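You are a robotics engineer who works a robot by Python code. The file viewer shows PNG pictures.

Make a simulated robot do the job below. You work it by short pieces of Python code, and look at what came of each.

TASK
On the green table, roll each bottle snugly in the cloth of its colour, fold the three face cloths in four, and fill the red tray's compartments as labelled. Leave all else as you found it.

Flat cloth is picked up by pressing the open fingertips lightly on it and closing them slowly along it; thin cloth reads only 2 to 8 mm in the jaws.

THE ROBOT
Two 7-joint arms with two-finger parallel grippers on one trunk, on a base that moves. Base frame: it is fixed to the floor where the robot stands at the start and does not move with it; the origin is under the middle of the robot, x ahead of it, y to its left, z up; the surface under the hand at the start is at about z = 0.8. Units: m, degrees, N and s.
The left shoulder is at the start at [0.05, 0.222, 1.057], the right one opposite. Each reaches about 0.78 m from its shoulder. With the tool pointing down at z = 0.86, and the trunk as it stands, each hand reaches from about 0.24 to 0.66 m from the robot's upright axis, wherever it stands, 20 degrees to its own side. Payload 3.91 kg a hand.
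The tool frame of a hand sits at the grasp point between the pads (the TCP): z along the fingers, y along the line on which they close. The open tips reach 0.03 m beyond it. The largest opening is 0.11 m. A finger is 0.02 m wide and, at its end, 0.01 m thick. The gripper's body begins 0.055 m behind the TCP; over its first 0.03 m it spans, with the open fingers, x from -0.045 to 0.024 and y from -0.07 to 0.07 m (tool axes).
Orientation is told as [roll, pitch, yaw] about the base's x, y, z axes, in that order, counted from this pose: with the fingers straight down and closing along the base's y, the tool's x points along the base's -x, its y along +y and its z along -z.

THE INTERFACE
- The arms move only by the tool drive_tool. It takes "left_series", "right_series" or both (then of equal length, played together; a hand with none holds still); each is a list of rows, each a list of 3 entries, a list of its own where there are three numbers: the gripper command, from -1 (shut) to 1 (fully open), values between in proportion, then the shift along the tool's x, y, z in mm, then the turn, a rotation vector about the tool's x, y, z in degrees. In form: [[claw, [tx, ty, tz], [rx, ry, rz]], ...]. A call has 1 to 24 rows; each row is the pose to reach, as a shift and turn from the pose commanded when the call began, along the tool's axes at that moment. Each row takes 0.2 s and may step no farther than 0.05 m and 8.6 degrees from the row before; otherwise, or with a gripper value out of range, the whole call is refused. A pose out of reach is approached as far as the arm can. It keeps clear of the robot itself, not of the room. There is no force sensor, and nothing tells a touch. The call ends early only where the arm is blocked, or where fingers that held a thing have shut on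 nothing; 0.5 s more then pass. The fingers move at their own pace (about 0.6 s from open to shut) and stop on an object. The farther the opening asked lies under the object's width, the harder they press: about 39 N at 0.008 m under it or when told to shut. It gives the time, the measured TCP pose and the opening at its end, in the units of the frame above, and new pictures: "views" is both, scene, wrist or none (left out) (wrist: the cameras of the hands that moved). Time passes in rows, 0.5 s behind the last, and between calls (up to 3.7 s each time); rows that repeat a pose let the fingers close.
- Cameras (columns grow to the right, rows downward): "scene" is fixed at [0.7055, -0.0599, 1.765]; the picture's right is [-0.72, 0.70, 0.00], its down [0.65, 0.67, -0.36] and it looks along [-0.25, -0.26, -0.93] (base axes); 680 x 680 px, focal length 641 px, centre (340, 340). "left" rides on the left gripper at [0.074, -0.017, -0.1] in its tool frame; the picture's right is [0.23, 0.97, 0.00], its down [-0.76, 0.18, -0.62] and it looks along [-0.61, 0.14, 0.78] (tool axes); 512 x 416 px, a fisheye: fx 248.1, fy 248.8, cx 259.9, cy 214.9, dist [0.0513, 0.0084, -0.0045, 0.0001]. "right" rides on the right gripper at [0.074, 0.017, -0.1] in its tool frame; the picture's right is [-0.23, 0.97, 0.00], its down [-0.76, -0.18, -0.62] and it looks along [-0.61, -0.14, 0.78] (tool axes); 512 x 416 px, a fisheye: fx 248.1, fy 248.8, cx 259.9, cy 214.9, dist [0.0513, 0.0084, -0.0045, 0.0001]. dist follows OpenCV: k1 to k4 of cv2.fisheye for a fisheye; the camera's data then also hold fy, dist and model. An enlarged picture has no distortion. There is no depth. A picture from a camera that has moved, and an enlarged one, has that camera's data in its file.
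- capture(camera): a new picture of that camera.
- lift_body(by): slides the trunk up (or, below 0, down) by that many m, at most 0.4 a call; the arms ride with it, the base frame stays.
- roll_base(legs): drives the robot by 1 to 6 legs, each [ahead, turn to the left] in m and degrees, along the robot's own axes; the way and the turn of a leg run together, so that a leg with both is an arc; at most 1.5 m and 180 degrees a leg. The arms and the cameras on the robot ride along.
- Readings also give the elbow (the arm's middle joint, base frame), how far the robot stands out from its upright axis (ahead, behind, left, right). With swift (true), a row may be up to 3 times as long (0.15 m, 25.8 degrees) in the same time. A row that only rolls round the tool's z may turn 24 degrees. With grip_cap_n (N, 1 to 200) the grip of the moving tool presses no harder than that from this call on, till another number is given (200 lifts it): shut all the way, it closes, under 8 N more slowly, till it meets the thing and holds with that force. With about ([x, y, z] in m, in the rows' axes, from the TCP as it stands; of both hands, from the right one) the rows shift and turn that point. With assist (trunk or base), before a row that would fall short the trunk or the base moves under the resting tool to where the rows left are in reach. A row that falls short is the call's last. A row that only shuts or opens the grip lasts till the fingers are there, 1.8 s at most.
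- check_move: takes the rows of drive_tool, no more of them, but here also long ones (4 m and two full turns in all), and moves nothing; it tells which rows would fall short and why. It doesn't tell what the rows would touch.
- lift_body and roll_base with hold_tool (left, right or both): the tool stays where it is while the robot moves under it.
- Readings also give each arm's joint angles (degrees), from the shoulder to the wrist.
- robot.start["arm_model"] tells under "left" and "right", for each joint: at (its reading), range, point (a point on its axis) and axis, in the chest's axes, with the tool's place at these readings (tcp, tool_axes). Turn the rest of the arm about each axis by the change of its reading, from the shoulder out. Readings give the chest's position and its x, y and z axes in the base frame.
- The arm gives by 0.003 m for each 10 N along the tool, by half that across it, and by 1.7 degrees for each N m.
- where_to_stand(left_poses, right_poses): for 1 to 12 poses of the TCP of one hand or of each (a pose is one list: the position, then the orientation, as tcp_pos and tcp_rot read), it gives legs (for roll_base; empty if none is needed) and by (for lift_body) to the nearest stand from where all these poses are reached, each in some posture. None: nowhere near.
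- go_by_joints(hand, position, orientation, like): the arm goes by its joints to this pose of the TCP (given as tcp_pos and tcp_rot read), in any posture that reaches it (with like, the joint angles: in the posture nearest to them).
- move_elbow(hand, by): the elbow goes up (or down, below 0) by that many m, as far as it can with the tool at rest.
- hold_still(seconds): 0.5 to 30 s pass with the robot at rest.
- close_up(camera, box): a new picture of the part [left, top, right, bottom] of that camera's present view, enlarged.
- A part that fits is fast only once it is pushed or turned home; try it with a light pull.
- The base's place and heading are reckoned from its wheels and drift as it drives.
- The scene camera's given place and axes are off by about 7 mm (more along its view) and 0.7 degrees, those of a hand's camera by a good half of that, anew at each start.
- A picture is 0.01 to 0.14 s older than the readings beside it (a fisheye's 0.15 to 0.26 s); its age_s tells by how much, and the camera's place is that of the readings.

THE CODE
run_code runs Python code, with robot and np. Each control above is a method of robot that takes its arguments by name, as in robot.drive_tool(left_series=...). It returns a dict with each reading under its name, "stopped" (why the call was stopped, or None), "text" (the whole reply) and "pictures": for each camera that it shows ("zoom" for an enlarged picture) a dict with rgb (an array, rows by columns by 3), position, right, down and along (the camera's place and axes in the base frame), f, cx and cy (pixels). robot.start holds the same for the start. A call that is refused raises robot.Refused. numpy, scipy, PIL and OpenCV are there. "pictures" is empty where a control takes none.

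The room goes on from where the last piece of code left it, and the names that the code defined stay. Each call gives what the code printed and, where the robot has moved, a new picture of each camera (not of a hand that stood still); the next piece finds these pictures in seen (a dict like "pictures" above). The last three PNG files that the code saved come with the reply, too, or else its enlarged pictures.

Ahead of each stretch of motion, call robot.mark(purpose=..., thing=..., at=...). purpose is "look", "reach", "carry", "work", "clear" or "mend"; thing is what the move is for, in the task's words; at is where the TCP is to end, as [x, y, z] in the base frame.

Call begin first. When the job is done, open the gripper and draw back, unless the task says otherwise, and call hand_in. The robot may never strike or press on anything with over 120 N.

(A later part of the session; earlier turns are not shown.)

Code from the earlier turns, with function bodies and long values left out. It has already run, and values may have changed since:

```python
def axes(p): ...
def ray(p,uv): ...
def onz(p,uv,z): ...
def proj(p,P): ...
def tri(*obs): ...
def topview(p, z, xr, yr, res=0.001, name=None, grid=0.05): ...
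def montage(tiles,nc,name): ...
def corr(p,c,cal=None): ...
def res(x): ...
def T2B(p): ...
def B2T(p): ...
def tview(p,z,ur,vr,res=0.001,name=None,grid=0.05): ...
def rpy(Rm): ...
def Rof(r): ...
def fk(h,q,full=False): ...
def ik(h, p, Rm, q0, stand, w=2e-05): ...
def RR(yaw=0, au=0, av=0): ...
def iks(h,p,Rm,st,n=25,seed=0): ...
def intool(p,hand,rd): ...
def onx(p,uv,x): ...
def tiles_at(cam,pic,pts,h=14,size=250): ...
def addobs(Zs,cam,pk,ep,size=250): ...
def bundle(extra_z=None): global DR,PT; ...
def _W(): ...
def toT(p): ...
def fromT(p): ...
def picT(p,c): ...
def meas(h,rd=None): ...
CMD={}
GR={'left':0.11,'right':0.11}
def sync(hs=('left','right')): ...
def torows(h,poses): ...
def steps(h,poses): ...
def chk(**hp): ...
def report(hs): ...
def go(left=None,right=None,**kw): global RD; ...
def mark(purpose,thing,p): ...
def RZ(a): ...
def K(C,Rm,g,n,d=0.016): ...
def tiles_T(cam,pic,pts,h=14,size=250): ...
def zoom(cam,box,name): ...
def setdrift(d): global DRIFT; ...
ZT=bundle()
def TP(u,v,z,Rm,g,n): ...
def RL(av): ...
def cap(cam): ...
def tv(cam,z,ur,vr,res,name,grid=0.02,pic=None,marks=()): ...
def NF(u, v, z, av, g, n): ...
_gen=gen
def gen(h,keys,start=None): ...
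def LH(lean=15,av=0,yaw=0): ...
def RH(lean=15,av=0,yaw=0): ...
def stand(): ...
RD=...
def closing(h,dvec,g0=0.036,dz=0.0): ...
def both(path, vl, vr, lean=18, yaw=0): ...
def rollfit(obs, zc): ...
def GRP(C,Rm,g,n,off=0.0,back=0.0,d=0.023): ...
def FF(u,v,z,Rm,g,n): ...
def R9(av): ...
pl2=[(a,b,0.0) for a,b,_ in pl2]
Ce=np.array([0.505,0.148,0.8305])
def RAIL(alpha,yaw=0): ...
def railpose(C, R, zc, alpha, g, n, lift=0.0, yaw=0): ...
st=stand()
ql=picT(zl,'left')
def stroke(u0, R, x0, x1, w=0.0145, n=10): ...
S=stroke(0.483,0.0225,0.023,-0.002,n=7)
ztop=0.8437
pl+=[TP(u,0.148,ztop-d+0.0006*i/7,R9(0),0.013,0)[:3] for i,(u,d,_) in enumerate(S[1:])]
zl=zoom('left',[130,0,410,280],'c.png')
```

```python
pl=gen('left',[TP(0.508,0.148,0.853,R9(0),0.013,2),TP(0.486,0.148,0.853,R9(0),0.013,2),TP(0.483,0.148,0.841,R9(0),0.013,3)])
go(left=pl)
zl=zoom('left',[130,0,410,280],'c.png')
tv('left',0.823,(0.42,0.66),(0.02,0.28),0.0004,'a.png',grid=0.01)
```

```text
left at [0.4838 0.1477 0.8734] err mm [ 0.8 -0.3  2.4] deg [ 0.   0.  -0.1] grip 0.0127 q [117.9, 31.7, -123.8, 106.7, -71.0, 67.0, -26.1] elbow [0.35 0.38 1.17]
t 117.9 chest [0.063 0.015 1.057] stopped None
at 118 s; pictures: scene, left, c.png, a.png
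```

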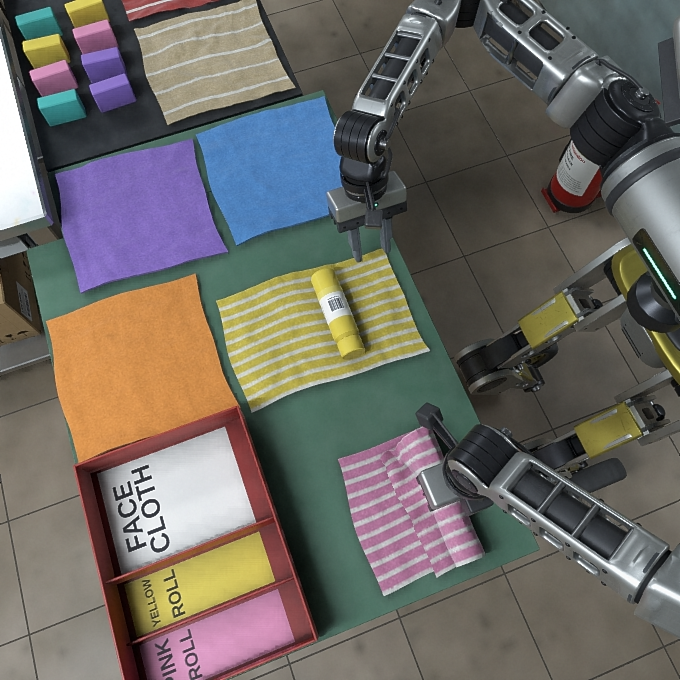

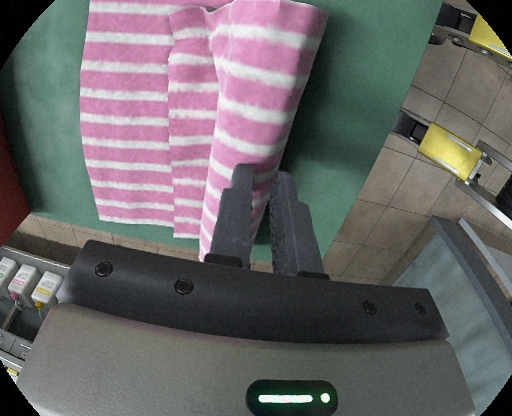

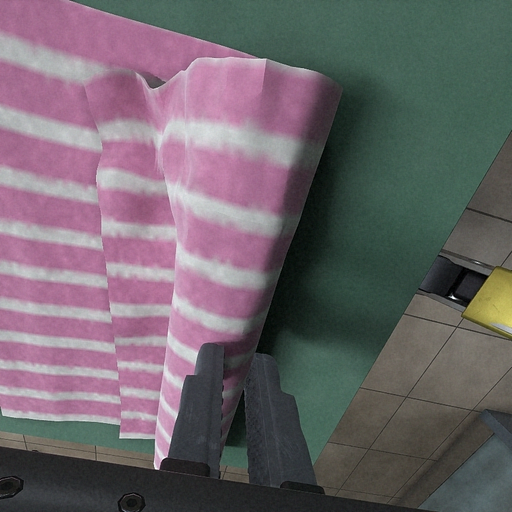

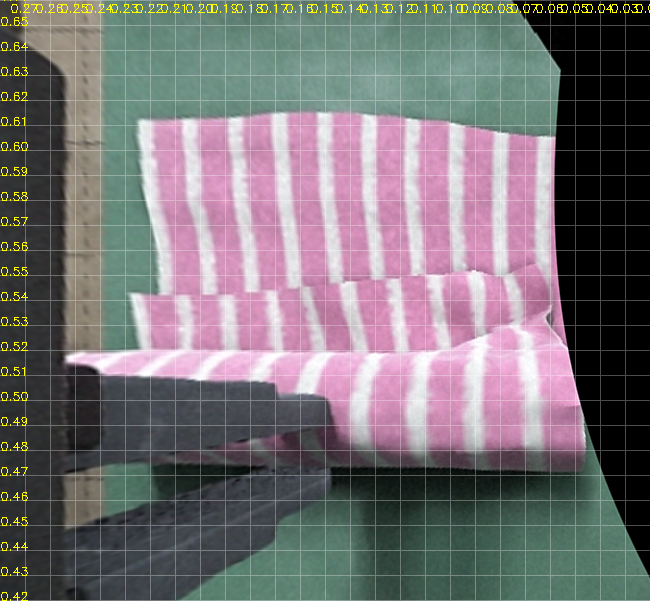

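```python
S=stroke(0.496,0.0222,0.013,-0.022,n=9); print(S[-1])
pl=[TP(u,0.148,0.8415-d+0.0012*(i+1)/9,R9(0),0.013,0)[:3] for i,(u,d,_) in enumerate(S[1:])]
mark('work','pink bottle in its cloth',pl[-1][0])
go(left=pl)
zl=zoom('left',[130,0,410,280],'c.png')
tv('left',0.823,(0.42,0.66),(0.02,0.28),0.0004,'a.png',grid=0.01)
tv('scene',0.812,(0.42,0.66),(0.02,0.28),0.0004,'b.png',grid=0.01)
```

```text
(np.float64(0.5531505355465559), np.float64(0.001305263820760981), np.float64(0.5311505355465559))
left at [0.5542 0.1476 0.8731] err mm [ 1.  -0.4  1.7] deg [-0.1  0.2 -0.1] grip 0.0125 q [112.5, 25.8, -122.3, 87.5, -67.3, 70.3, -38.2] elbow [0.37 0.35 1.15]
t 120.1 chest [0.064 0.015 1.058] stopped None
at 120 s; pictures: scene, left, c.png, a.png, b.png
```

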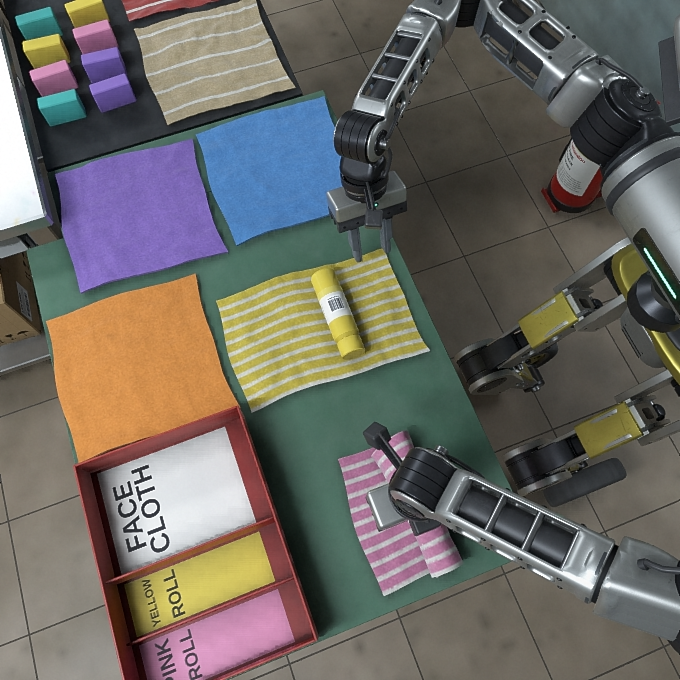

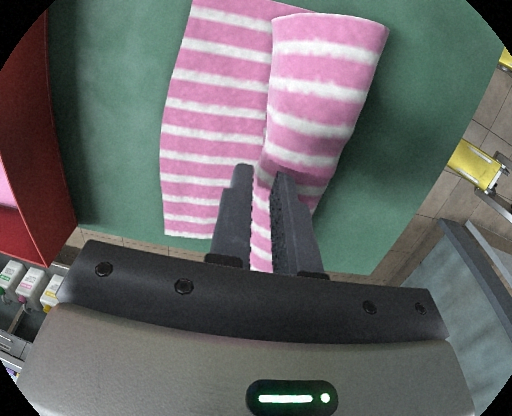

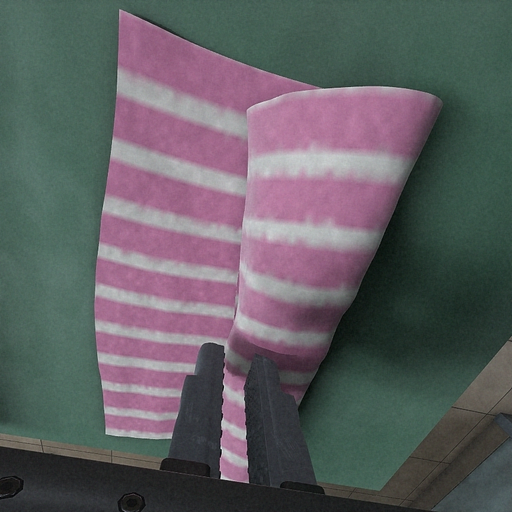

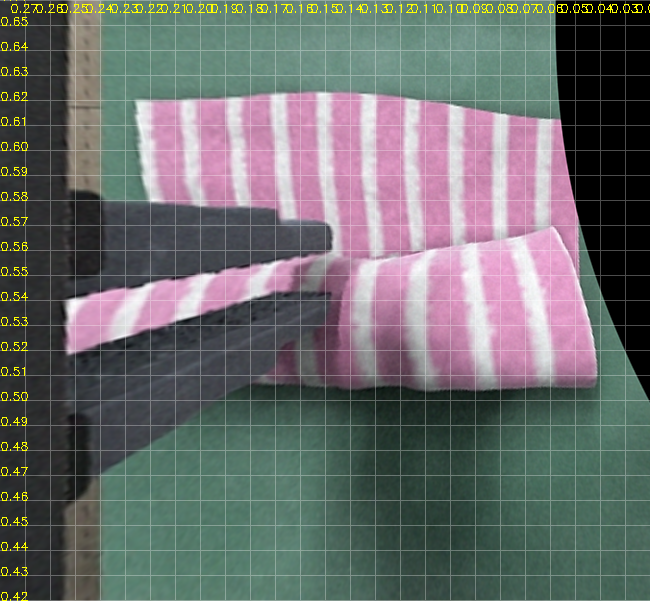

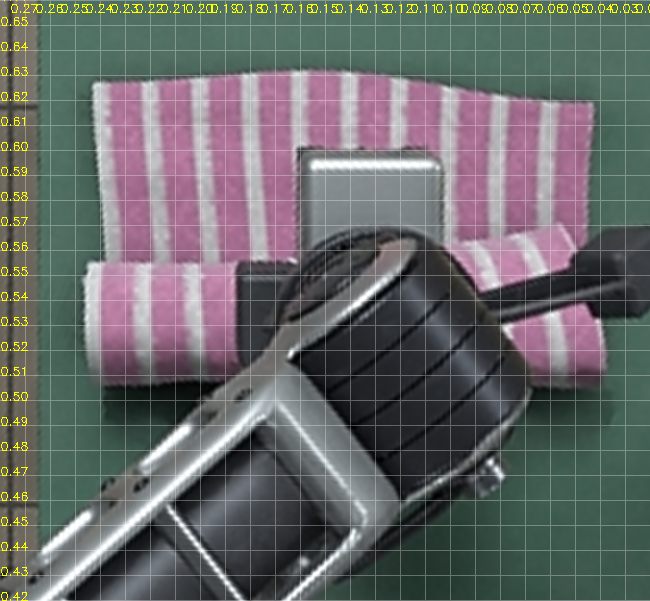

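```python
def rollstroke(h,Rm,v,u0,R,x0,x1,z0,z1,n=11,g=0.013):
    S=stroke(u0,R,x0,x1,n=n); p=CMD[h][0]+0.03*CMD[h][1][:,2]
    ps=gen(h,[TP(p[0]-0.002,v,0.857,Rm,g,2),TP(S[0][0]+0.004,v,0.857,Rm,g,3),TP(S[0][0],v,z0-S[0][1],Rm,g,3)])
    ps+=[TP(u,v,z0+(z1-z0)*(i+1)/n-d,Rm,g,0)[:3] for i,(u,d,_) in enumerate(S[1:])]
    print('axis to',round(S[-1][2],4)); return ps
pl=rollstroke('left',R9(0),0.148,0.531,0.023,0.023,-0.024,0.8425,0.8425)
mark('work','pink bottle in its cloth',pl[-1][0])
go(left=pl)
zl=zoom('left',[130,0,410,280],'c.png')
tv('left',0.823,(0.46,0.70),(0.02,0.28),0.0004,'a.png',grid=0.01)
tv('scene',0.823,(0.46,0.70),(0.02,0.28),0.0004,'b.png',grid=0.01)
```

```text
axis to 0.5785
left at [0.6029 0.1476 0.8704] err mm [ 0.4 -0.4 -0. ] deg [-0.1  0.3 -0.1] grip 0.0127 q [107.5, 20.3, -120.2, 71.5, -65.8, 73.8, -47.0] elbow [0.39 0.33 1.13]
t 124.4 chest [0.064 0.015 1.058] stopped None
at 124 s; pictures: scene, left, c.png, a.png, b.png
```

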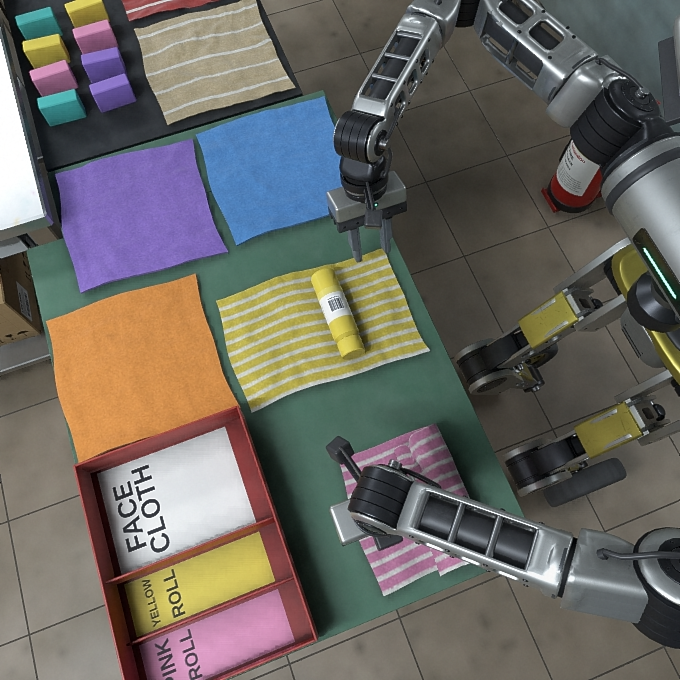

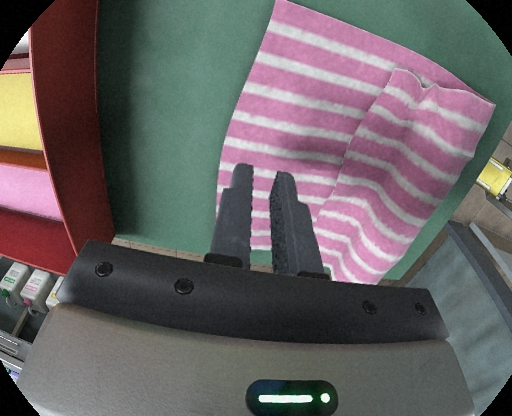

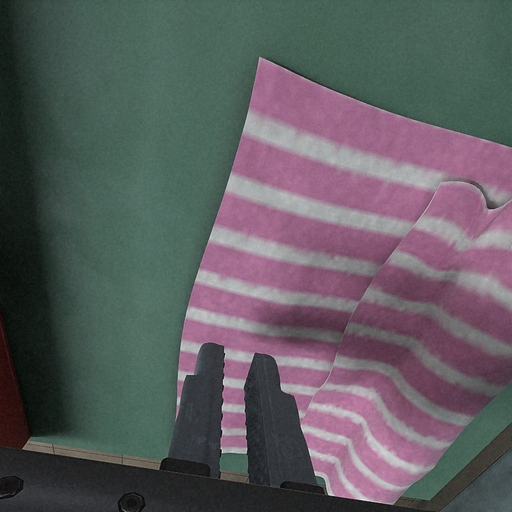

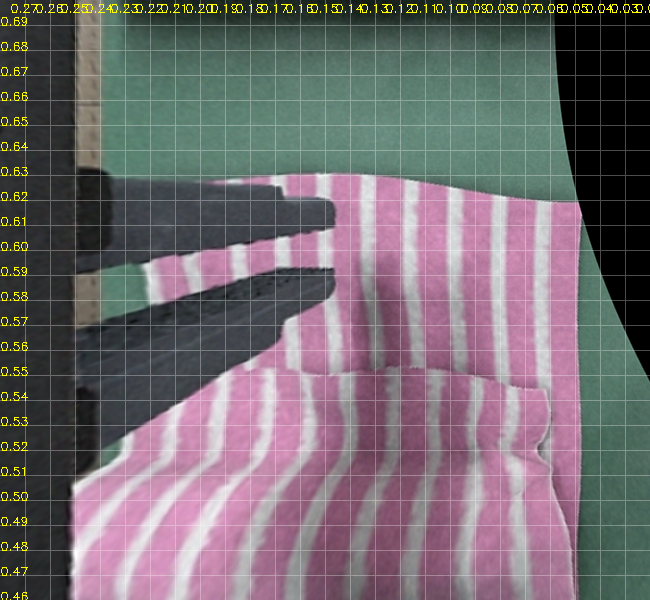

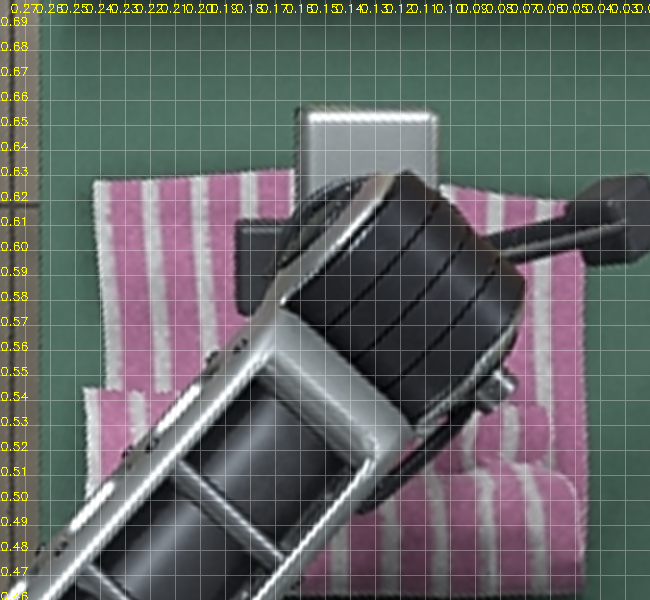

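```python
LEAN=32; DZ=0.01*np.sin(np.radians(LEAN))
mark('mend','pink bottle in its cloth',[0.459,0.209,0.875])
pr=gen('right',[TP(0.455,-0.20,0.885,RH(20),0.03,3),TP(0.47,0.0,0.895,RH(28),0.013,7),TP(0.485,0.128,0.875,RH(LEAN),0.013,7)])
pl=_gen('left',[TP(0.585,0.16,0.868,LH(8),0.013,3),TP(0.49,0.19,0.872,LH(28),0.013,6),TP(0.459,0.193,0.862,LH(LEAN),0.013,len(pr)-9)])
chk(left=pl,right=pr)
go(left=pl,right=pr,grip_cap_n=200)
tv('left',0.823,(0.42,0.66),(0.02,0.28),0.0004,'a.png',grid=0.01)
tv('right',0.823,(0.42,0.66),(0.02,0.28),0.0004,'b.png',grid=0.01)
```

```text
left max step (np.float64(0.0215), np.float64(4.13), 17)
right max step (np.float64(0.0321), np.float64(1.32), 17)
every row is in reach
left at [0.4597 0.2089 0.8878] err mm [ 0.7 -0.   0.4] deg [-0.1  0.2  0.2] grip 0.0127 q [111.3, 64.9, -117.2, 113.6, -59.0, 58.0, -53.5] elbow [0.25 0.5  1.1 ]
right at [0.4851 0.1122 0.9005] err mm [0.1 0.1 0.1] deg [-0.2  0.3  0.2] grip 0.0122 q [102.3, 13.8, -103.9, 93.0, -68.6, 48.1, -18.0] elbow [ 0.4  -0.26  1.11]
t 128.3 chest [0.064 0.015 1.057] stopped None
at 128 s; pictures: scene, right, left, a.png, b.png
```

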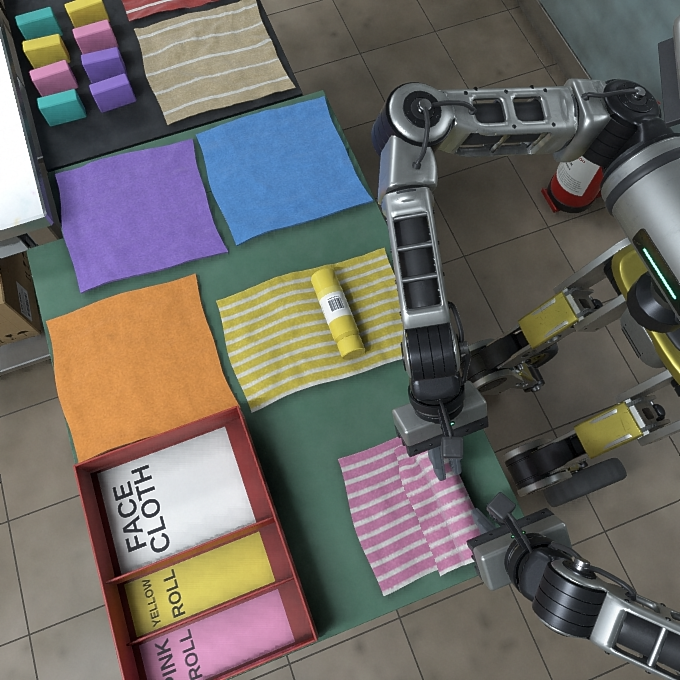

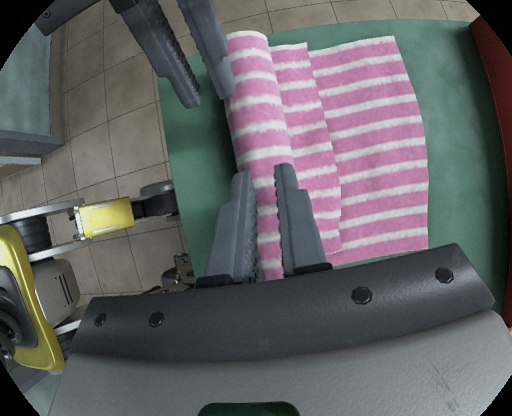

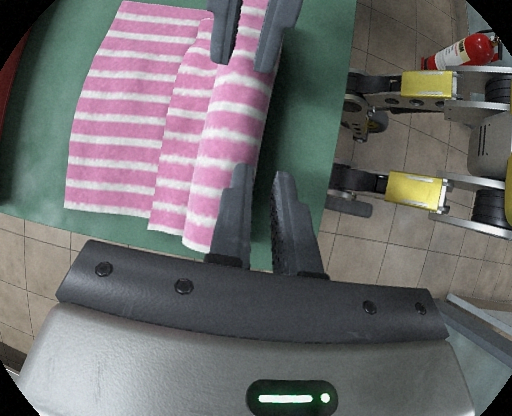

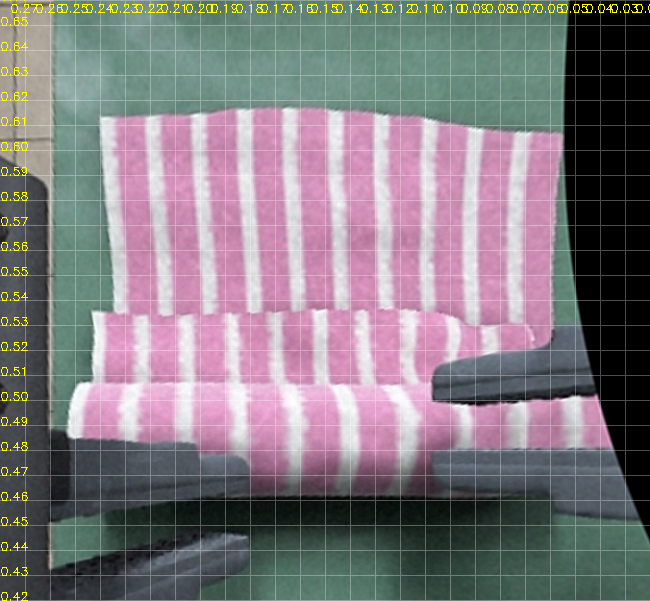

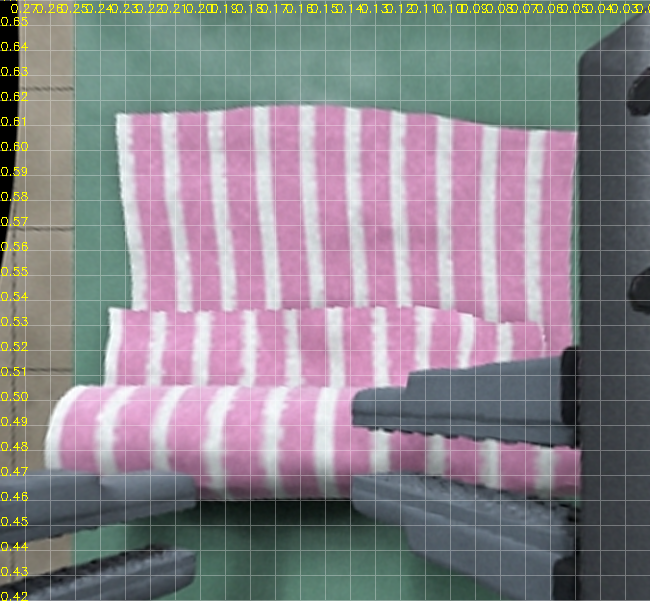

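```python
def tip(h): return CMD[h][0]+0.03*CMD[h][1][:,2]
def hoh(h,Rm,v,u0,z0,z1,other,Ro,vo,R=0.022,x0=0.024,x1=-0.024,n=11,release=True,g=0.013):
    # h lands and strokes; the other hand lifts once h is down and goes to hover for its next stroke
    S=stroke(u0,R,x0,x1,n=n)
    a=gen(h,[TP(S[0][0],v,z0+DZ-S[0][1]+0.006,Rm,g,2),TP(S[0][0],v,z0+DZ-S[0][1],Rm,g,2)]); a+=[a[-1]]
    k=len(a)
    a+=[TP(u,v,z0+DZ+(z1-z0)*(i+1)/n-d,Rm,g,0)[:3] for i,(u,d,_) in enumerate(S[1:])]
    t=tip(other); b=[(CMD[other][0],CMD[other][1],g)]*(k-1) if release else []
    nxt=S[-1][2]-0.024
    if release: b+=_gen(other,[TP(t[0],vo,0.866,Ro,g,2),TP(nxt,vo,0.866,Ro,g,len(a)-len(b)-2)])
    else: b+=_gen(other,[TP(nxt,vo,0.866,Ro,g,len(a))])
    print('axis to',round(S[-1][2],4)); return {h:a,other:b}
pp=hoh('left',LH(LEAN),0.193,0.4835,0.8415,0.8425,'right',RH(LEAN),0.128,release=False)
mark('work','pink bottle in its cloth',pp['left'][-1][0])
go(**pp)
tv('left',0.823,(0.42,0.66),(0.02,0.28),0.0004,'a.png',grid=0.01)
tv('right',0.823,(0.42,0.66),(0.02,0.28),0.0004,'b.png',grid=0.01)
```

```text
axis to 0.5321
left at [0.557  0.2082 0.8732] err mm [ 0.9 -0.7  2.1] deg [-0.3  0.3  0.2] grip 0.0125 q [102.9, 50.0, -113.4, 87.6, -50.8, 61.1, -66.0] elbow [0.31 0.45 1.1 ]
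right at [0.5082 0.112  0.8915] err mm [ 0.1 -0.1  0.1] deg [-0.1  0.3  0.2] grip 0.0122 q [99.7, 12.7, -103.2, 87.2, -67.4, 49.7, -23.1] elbow [ 0.41 -0.25  1.1 ]
t 131.9 chest [0.064 0.015 1.056] stopped None
at 132 s; pictures: scene, right, left, a.png, b.png
```

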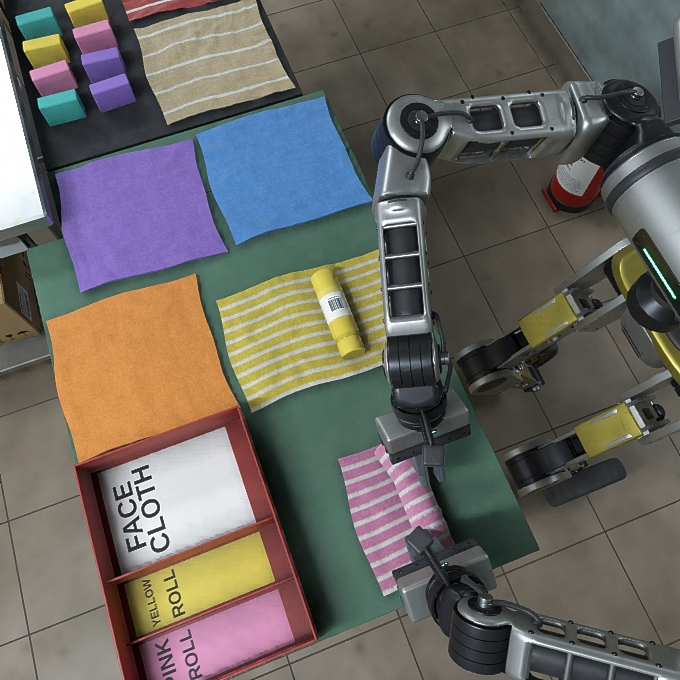

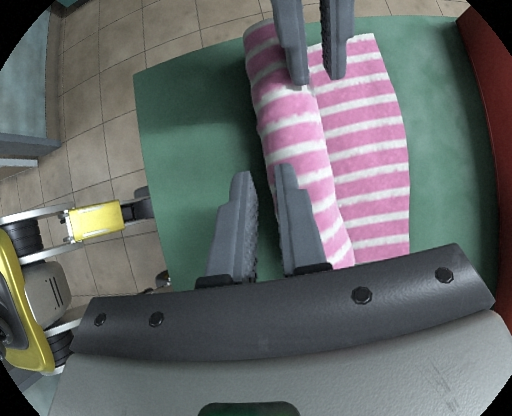

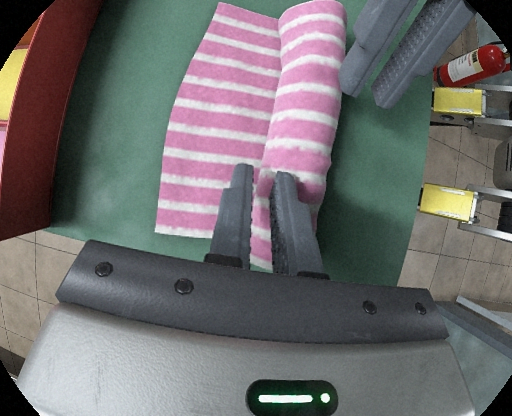

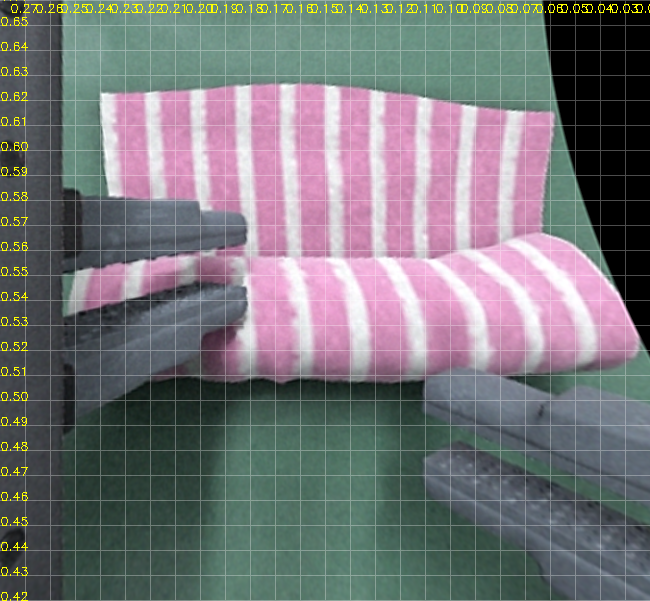

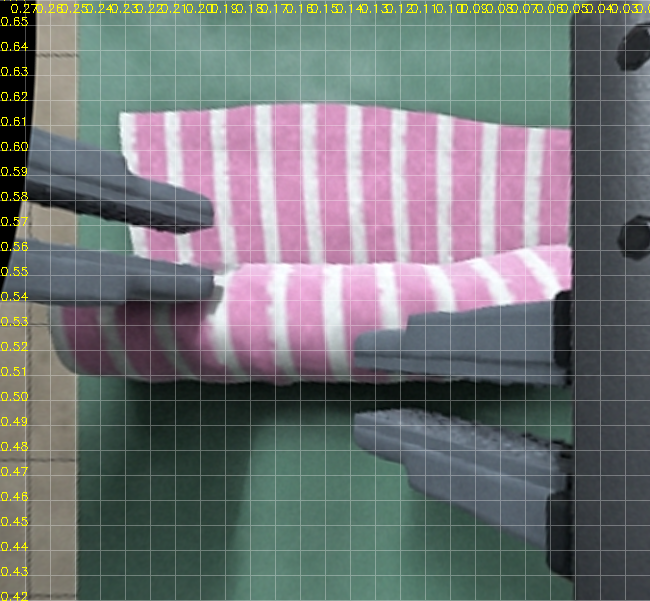

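```python
pp=hoh('right',RH(LEAN),0.128,0.532,0.8427,0.8427,'left',LH(LEAN),0.193,R=0.0228)
mark('work','pink bottle in its cloth',pp['right'][-1][0])
chk(**pp)
go(**pp)
tv('left',0.823,(0.48,0.70),(0.02,0.28),0.0004,'a.png',grid=0.01)
tv('right',0.823,(0.48,0.70),(0.02,0.28),0.0004,'b.png',grid=0.01)
```

```text
axis to 0.5806
right max step (np.float64(0.0091), np.float64(0.0), 16)
left max step (np.float64(0.0131), np.float64(0.0), 16)
every row is in reach
left at [0.5567 0.2082 0.8918] err mm [ 0.1 -0.7  0.4] deg [-0.1  0.2  0.2] grip 0.0127 q [104.8, 50.2, -112.5, 87.9, -50.7, 63.2, -64.7] elbow [0.31 0.45 1.1 ]
right at [0.6049 0.1114 0.8725] err mm [ 0.3 -0.7  1.1] deg [ 0.1  0.2 -0.2] grip 0.0122 q [91.3, 3.1, -98.0, 55.2, -62.1, 60.0, -45.0] elbow [ 0.41 -0.2   1.06]
t 135.5 chest [0.064 0.015 1.056] stopped None
at 136 s; pictures: scene, right, left, a.png, b.png
```

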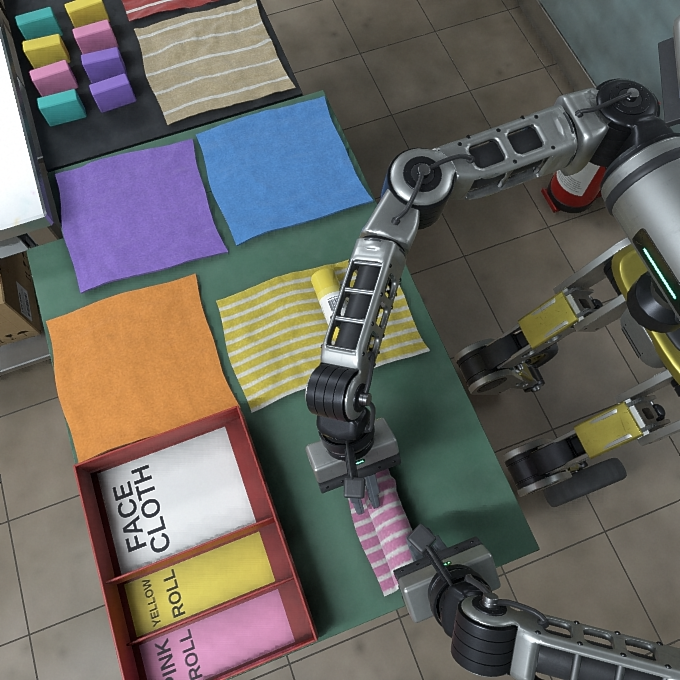

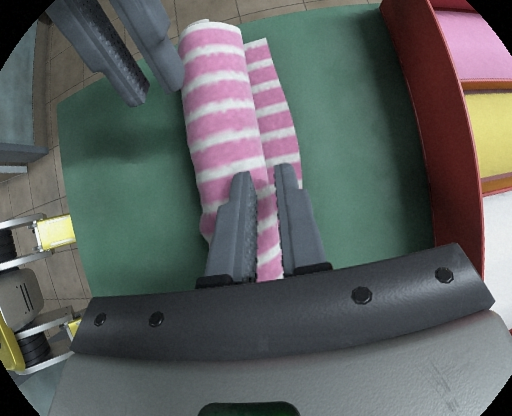

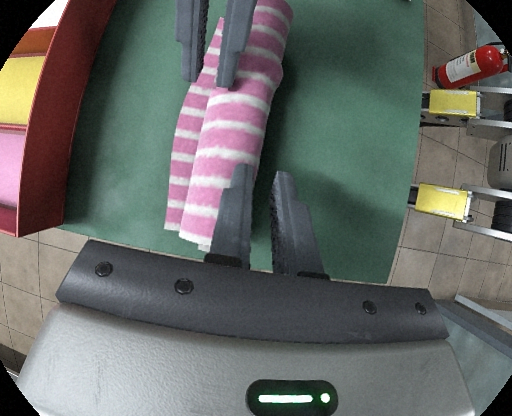

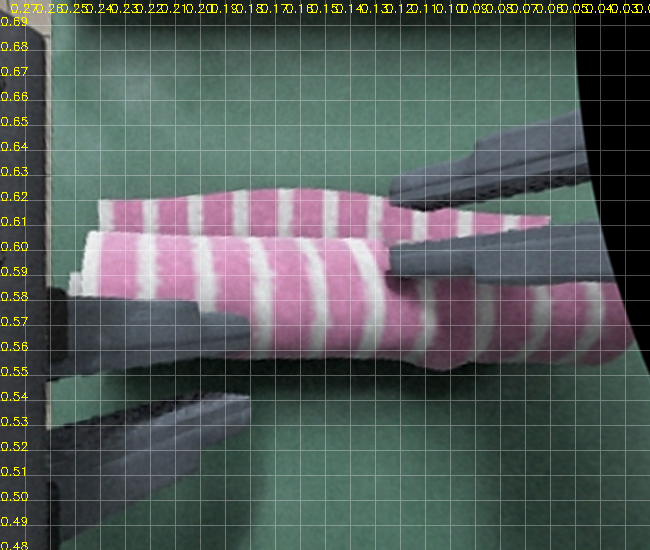

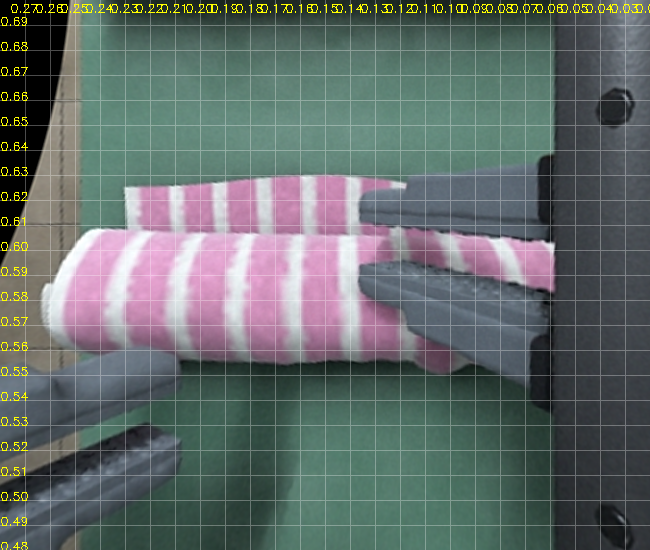

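```python
pp=hoh('left',LH(LEAN),0.193,0.582,0.8428,0.8438,'right',RH(LEAN),0.128,R=0.0235,x0=0.026,x1=-0.0165,n=10)
n=len(pp['left']); t=tip('right')
b=[(CMD['right'][0],CMD['right'][1],0.013)]*4
b+=_gen('right',[TP(t[0],0.128,0.866,RH(LEAN),0.013,2),TP(0.583,0.128,0.866,RH(LEAN),0.013,n-7),TP(0.582,0.128,0.838,RH(LEAN),0.013,4)])
pp['left']+=[pp['left'][-1]]*(len(b)-n); pp['right']=b
mark('work','pink bottle in its cloth',pp['left'][-1][0])
chk(**pp)
go(**pp)
tv('left',0.823,(0.52,0.72),(0.02,0.28),0.0004,'a.png',grid=0.01)
tv('right',0.823,(0.52,0.72),(0.02,0.28),0.0004,'b.png',grid=0.01)
```

```text
axis to 0.625
left max step (np.float64(0.0091), np.float64(0.0), 18)
right max step (np.float64(0.013), np.float64(0.0), 18)
every row is in reach
left at [0.6419 0.2086 0.8751] err mm [ 0.4 -0.3  0.6] deg [-0.2  0.3  0.3] grip 0.0127 q [96.7, 34.3, -109.2, 56.7, -44.9, 71.2, -77.5] elbow [0.37 0.39 1.08]
right at [0.5823 0.112  0.8638] err mm [ 0.3 -0.1  0.4] deg [ 0.   0.  -0.2] grip 0.0122 q [91.6, 6.2, -99.4, 64.2, -64.6, 56.2, -39.5] elbow [ 0.41 -0.22  1.06]
t 139.5 chest [0.064 0.015 1.056] stopped None
at 140 s; pictures: scene, right, left, a.png, b.png
```

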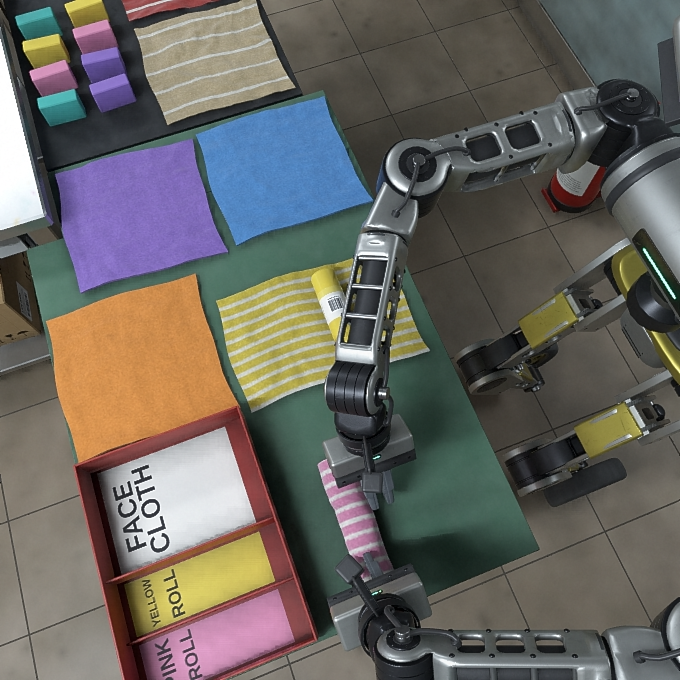

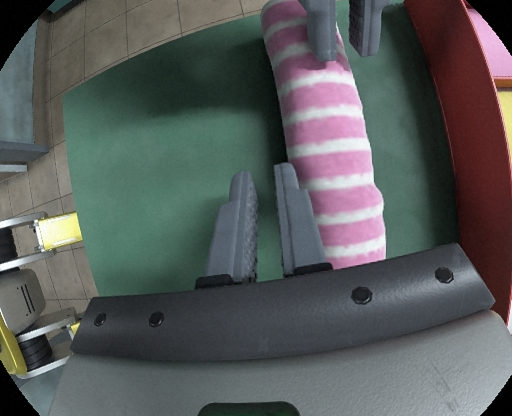

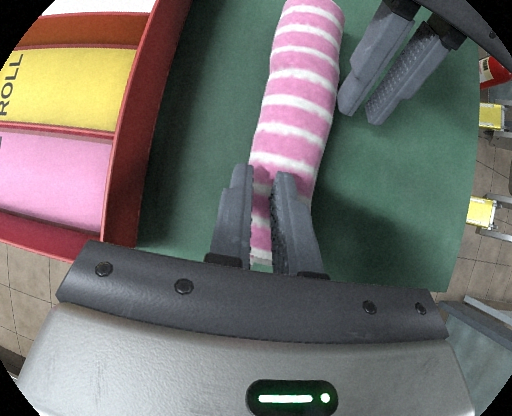

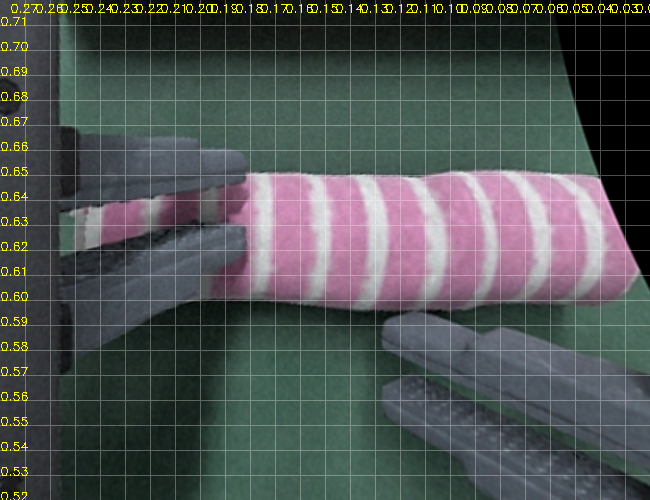

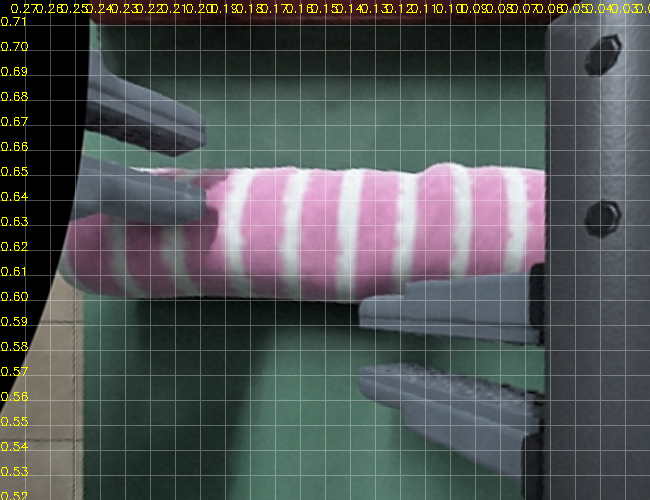

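```python
t=tip('left')
mark('clear','pink roll',[0.60,0.21,0.91])
go(left=gen('left',[TP(t[0],t[1],t[2]+0.005,LH(LEAN),0.013,3),TP(t[0]-0.005,t[1],0.88,LH(LEAN),0.02,3),TP(0.60,0.20,0.895,LH(28),0.036,4)]))
tv('left',0.823,(0.52,0.72),(0.02,0.28),0.0004,'a.png',grid=0.01)
tv('right',0.823,(0.52,0.72),(0.02,0.28),0.0004,'b.png',grid=0.01)
```

```text
left at [0.6001 0.2138 0.9215] err mm [ 0.1 -0.3  0. ] deg [-0.  -0.1 -0. ] grip 0.0356 q [106.8, 42.0, -112.1, 73.9, -49.2, 71.0, -67.4] elbow [0.34 0.42 1.12]
t 142.0 chest [0.064 0.015 1.057] stopped None
at 142 s; pictures: scene, left, a.png, b.png
```

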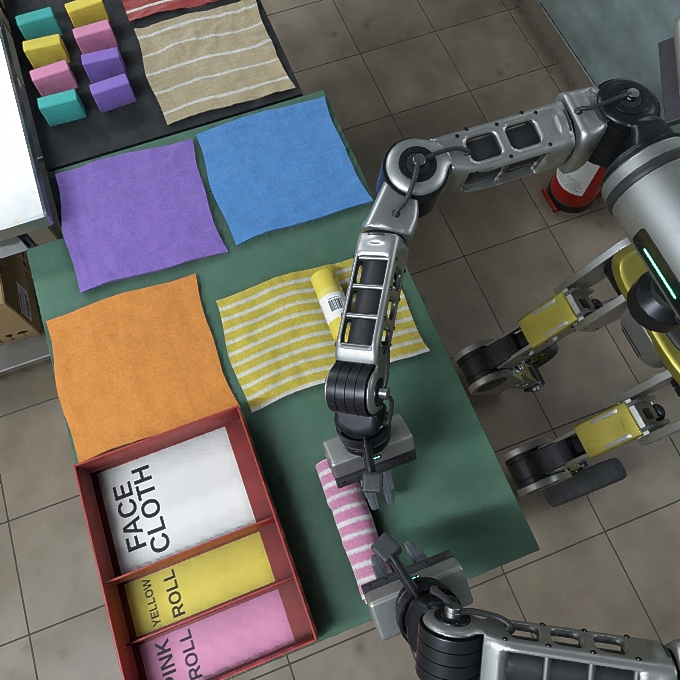

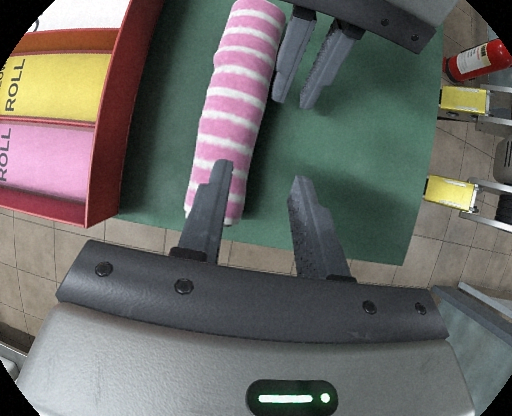

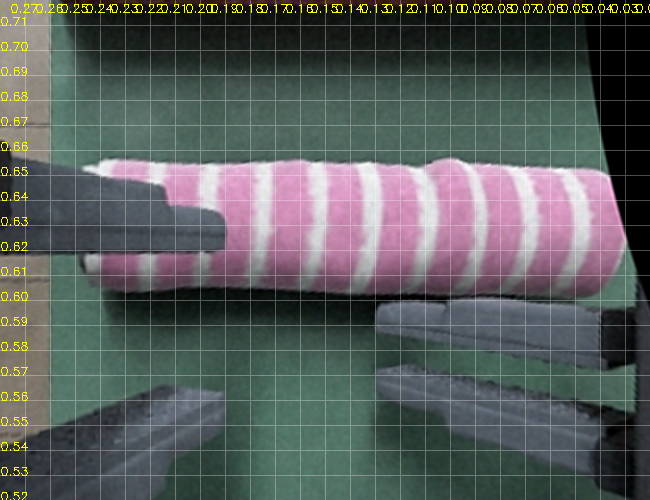

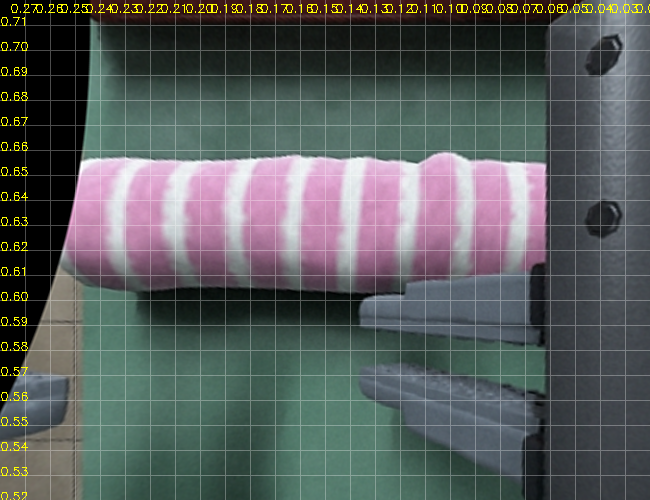

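```python
mark('reach','yellow cloth',[0.445,-0.252,0.832])
pr=gen('right',[TP(0.565,0.115,0.868,RH(30),0.02,3),TP(0.49,-0.07,0.885,RH(22),0.032,7),TP(0.446,-0.225,0.865,RH(18),0.032,6),TP(0.443,-0.243,0.83,RH(18),0.032,4)])
pl=_gen('left',[TP(0.59,0.195,0.895,LH(27),0.034,3),TP(0.51,0.07,0.89,LH(22),0.032,7),TP(0.45,-0.075,0.865,LH(18),0.032,6),TP(0.446,-0.090,0.83,LH(18),0.032,len(pr)-16)])
chk(left=pl,right=pr)
go(left=pl,right=pr)
tv('left',ZT+0.002,(0.38,0.58),(-0.20,-0.03),0.0003,'a.png',grid=0.01)
tv('right',ZT+0.002,(0.38,0.58),(-0.30,-0.13),0.0003,'b.png',grid=0.01)
```

```text
left max step (np.float64(0.0332), np.float64(0.87), 20)
right max step (np.float64(0.0345), np.float64(1.3), 20)
every row is in reach
left at [ 0.4467 -0.0806  0.8581] err mm [ 0.7  0.1 -0.4] deg [-0.3 -0.1  0.3] grip 0.0328 q [113.0, 2.4, -118.3, 95.9, -63.8, 44.6, -9.9] elbow [0.39 0.23 1.16]
right at [ 0.4434 -0.2525  0.8589] err mm [ 0.4 -0.2  0.4] deg [ 0.2 -0.1 -0.2] grip 0.0304 q [105.8, 73.3, -111.5, 115.7, -74.5, 70.5, -51.5] elbow [ 0.22 -0.49  1.08]
t 146.4 chest [0.064 0.015 1.056] stopped None
at 146 s; pictures: scene, right, left, a.png, b.png
```

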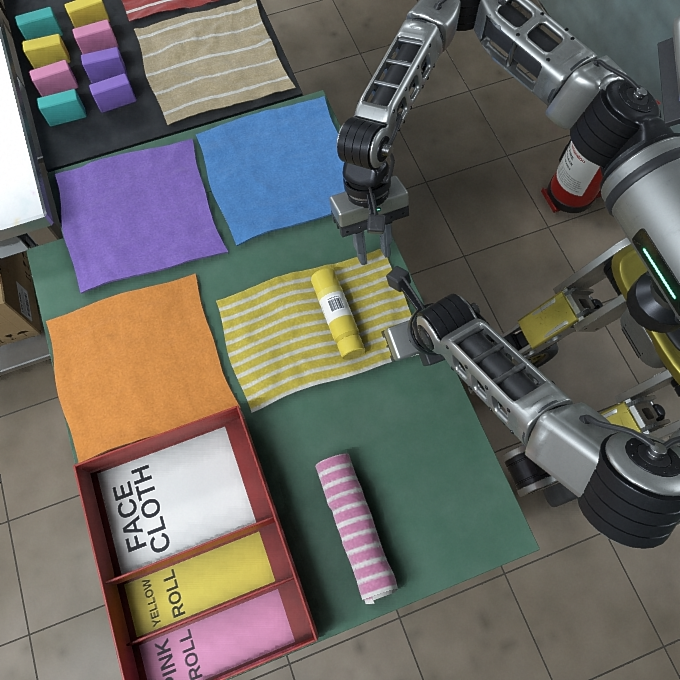

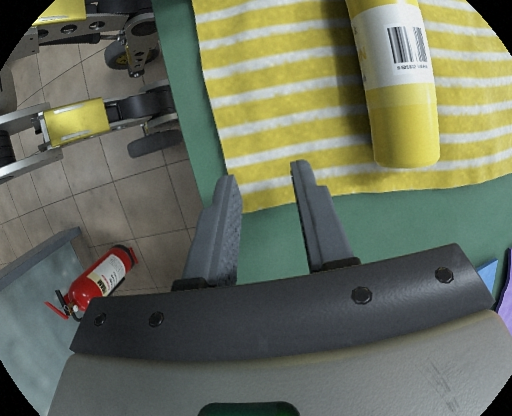

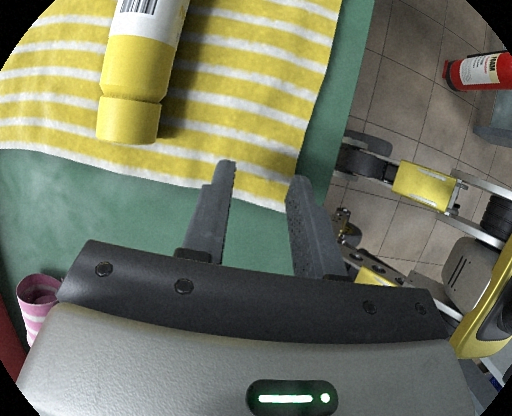

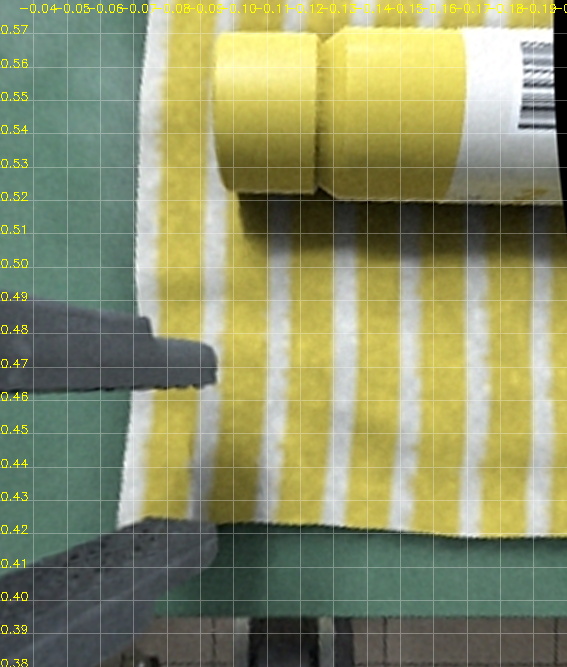

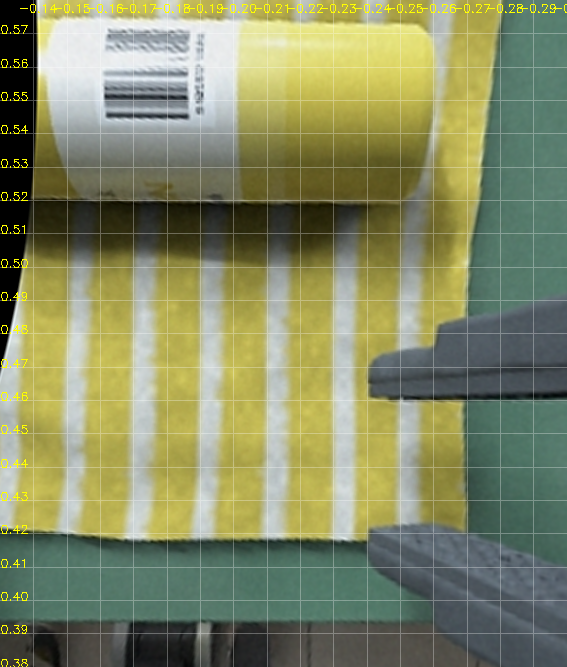

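```python
zoom('left',[5,260,85,340],'c.png')
pl=gen('left',[TP(0.448,-0.092,0.8027,LH(18),0.032,6)]); pr=gen('right',[TP(0.4438,-0.246,0.8027,RH(18),0.032,6)])
go(left=pl,right=pr)
mark('work','yellow cloth',[0.456,-0.255,0.832])
go(left=closing('left',[0.012,0,0],g0=0.032),right=closing('right',[0.012,0,0],g0=0.032),grip_cap_n=20)
zoom('left',[180,90,380,290],'a.png');zoom('right',[160,90,360,290],'b.png');
```

```text
left at [ 0.4486 -0.0829  0.833 ] err mm [ 0.6 -0.2  1.8] deg [-0.4 -0.2  0.2] grip 0.0328 q [110.0, 0.9, -120.6, 94.6, -66.3, 41.9, -9.4] elbow [0.4  0.23 1.15]
right at [ 0.4435 -0.2552  0.8329] err mm [-0.3  0.1  1.7] deg [ 0.2 -0.1 -0.1] grip 0.0304 q [103.8, 72.8, -115.0, 114.8, -76.5, 66.0, -53.1] elbow [ 0.22 -0.49  1.08]
t 147.9 chest [0.063 0.015 1.058] stopped None
left at [ 0.46   -0.0831  0.833 ] err mm [ 0.  -0.4  1.8] deg [-0.3 -0.1  0.1] grip 0.0018 q [108.7, 1.0, -119.9, 91.7, -65.3, 43.6, -12.3] elbow [0.4  0.23 1.14]
right at [ 0.4558 -0.2553  0.8329] err mm [ 0.  -0.   1.7] deg [ 0.1 -0.2  0.3] grip 0.0021 q [103.1, 70.7, -114.3, 111.9, -75.5, 66.0, -54.5] elbow [ 0.23 -0.48  1.08]
t 150.0 chest [0.063 0.015 1.058] stopped None
at 150 s; pictures: scene, right, left, c.png, a.png, b.png
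```

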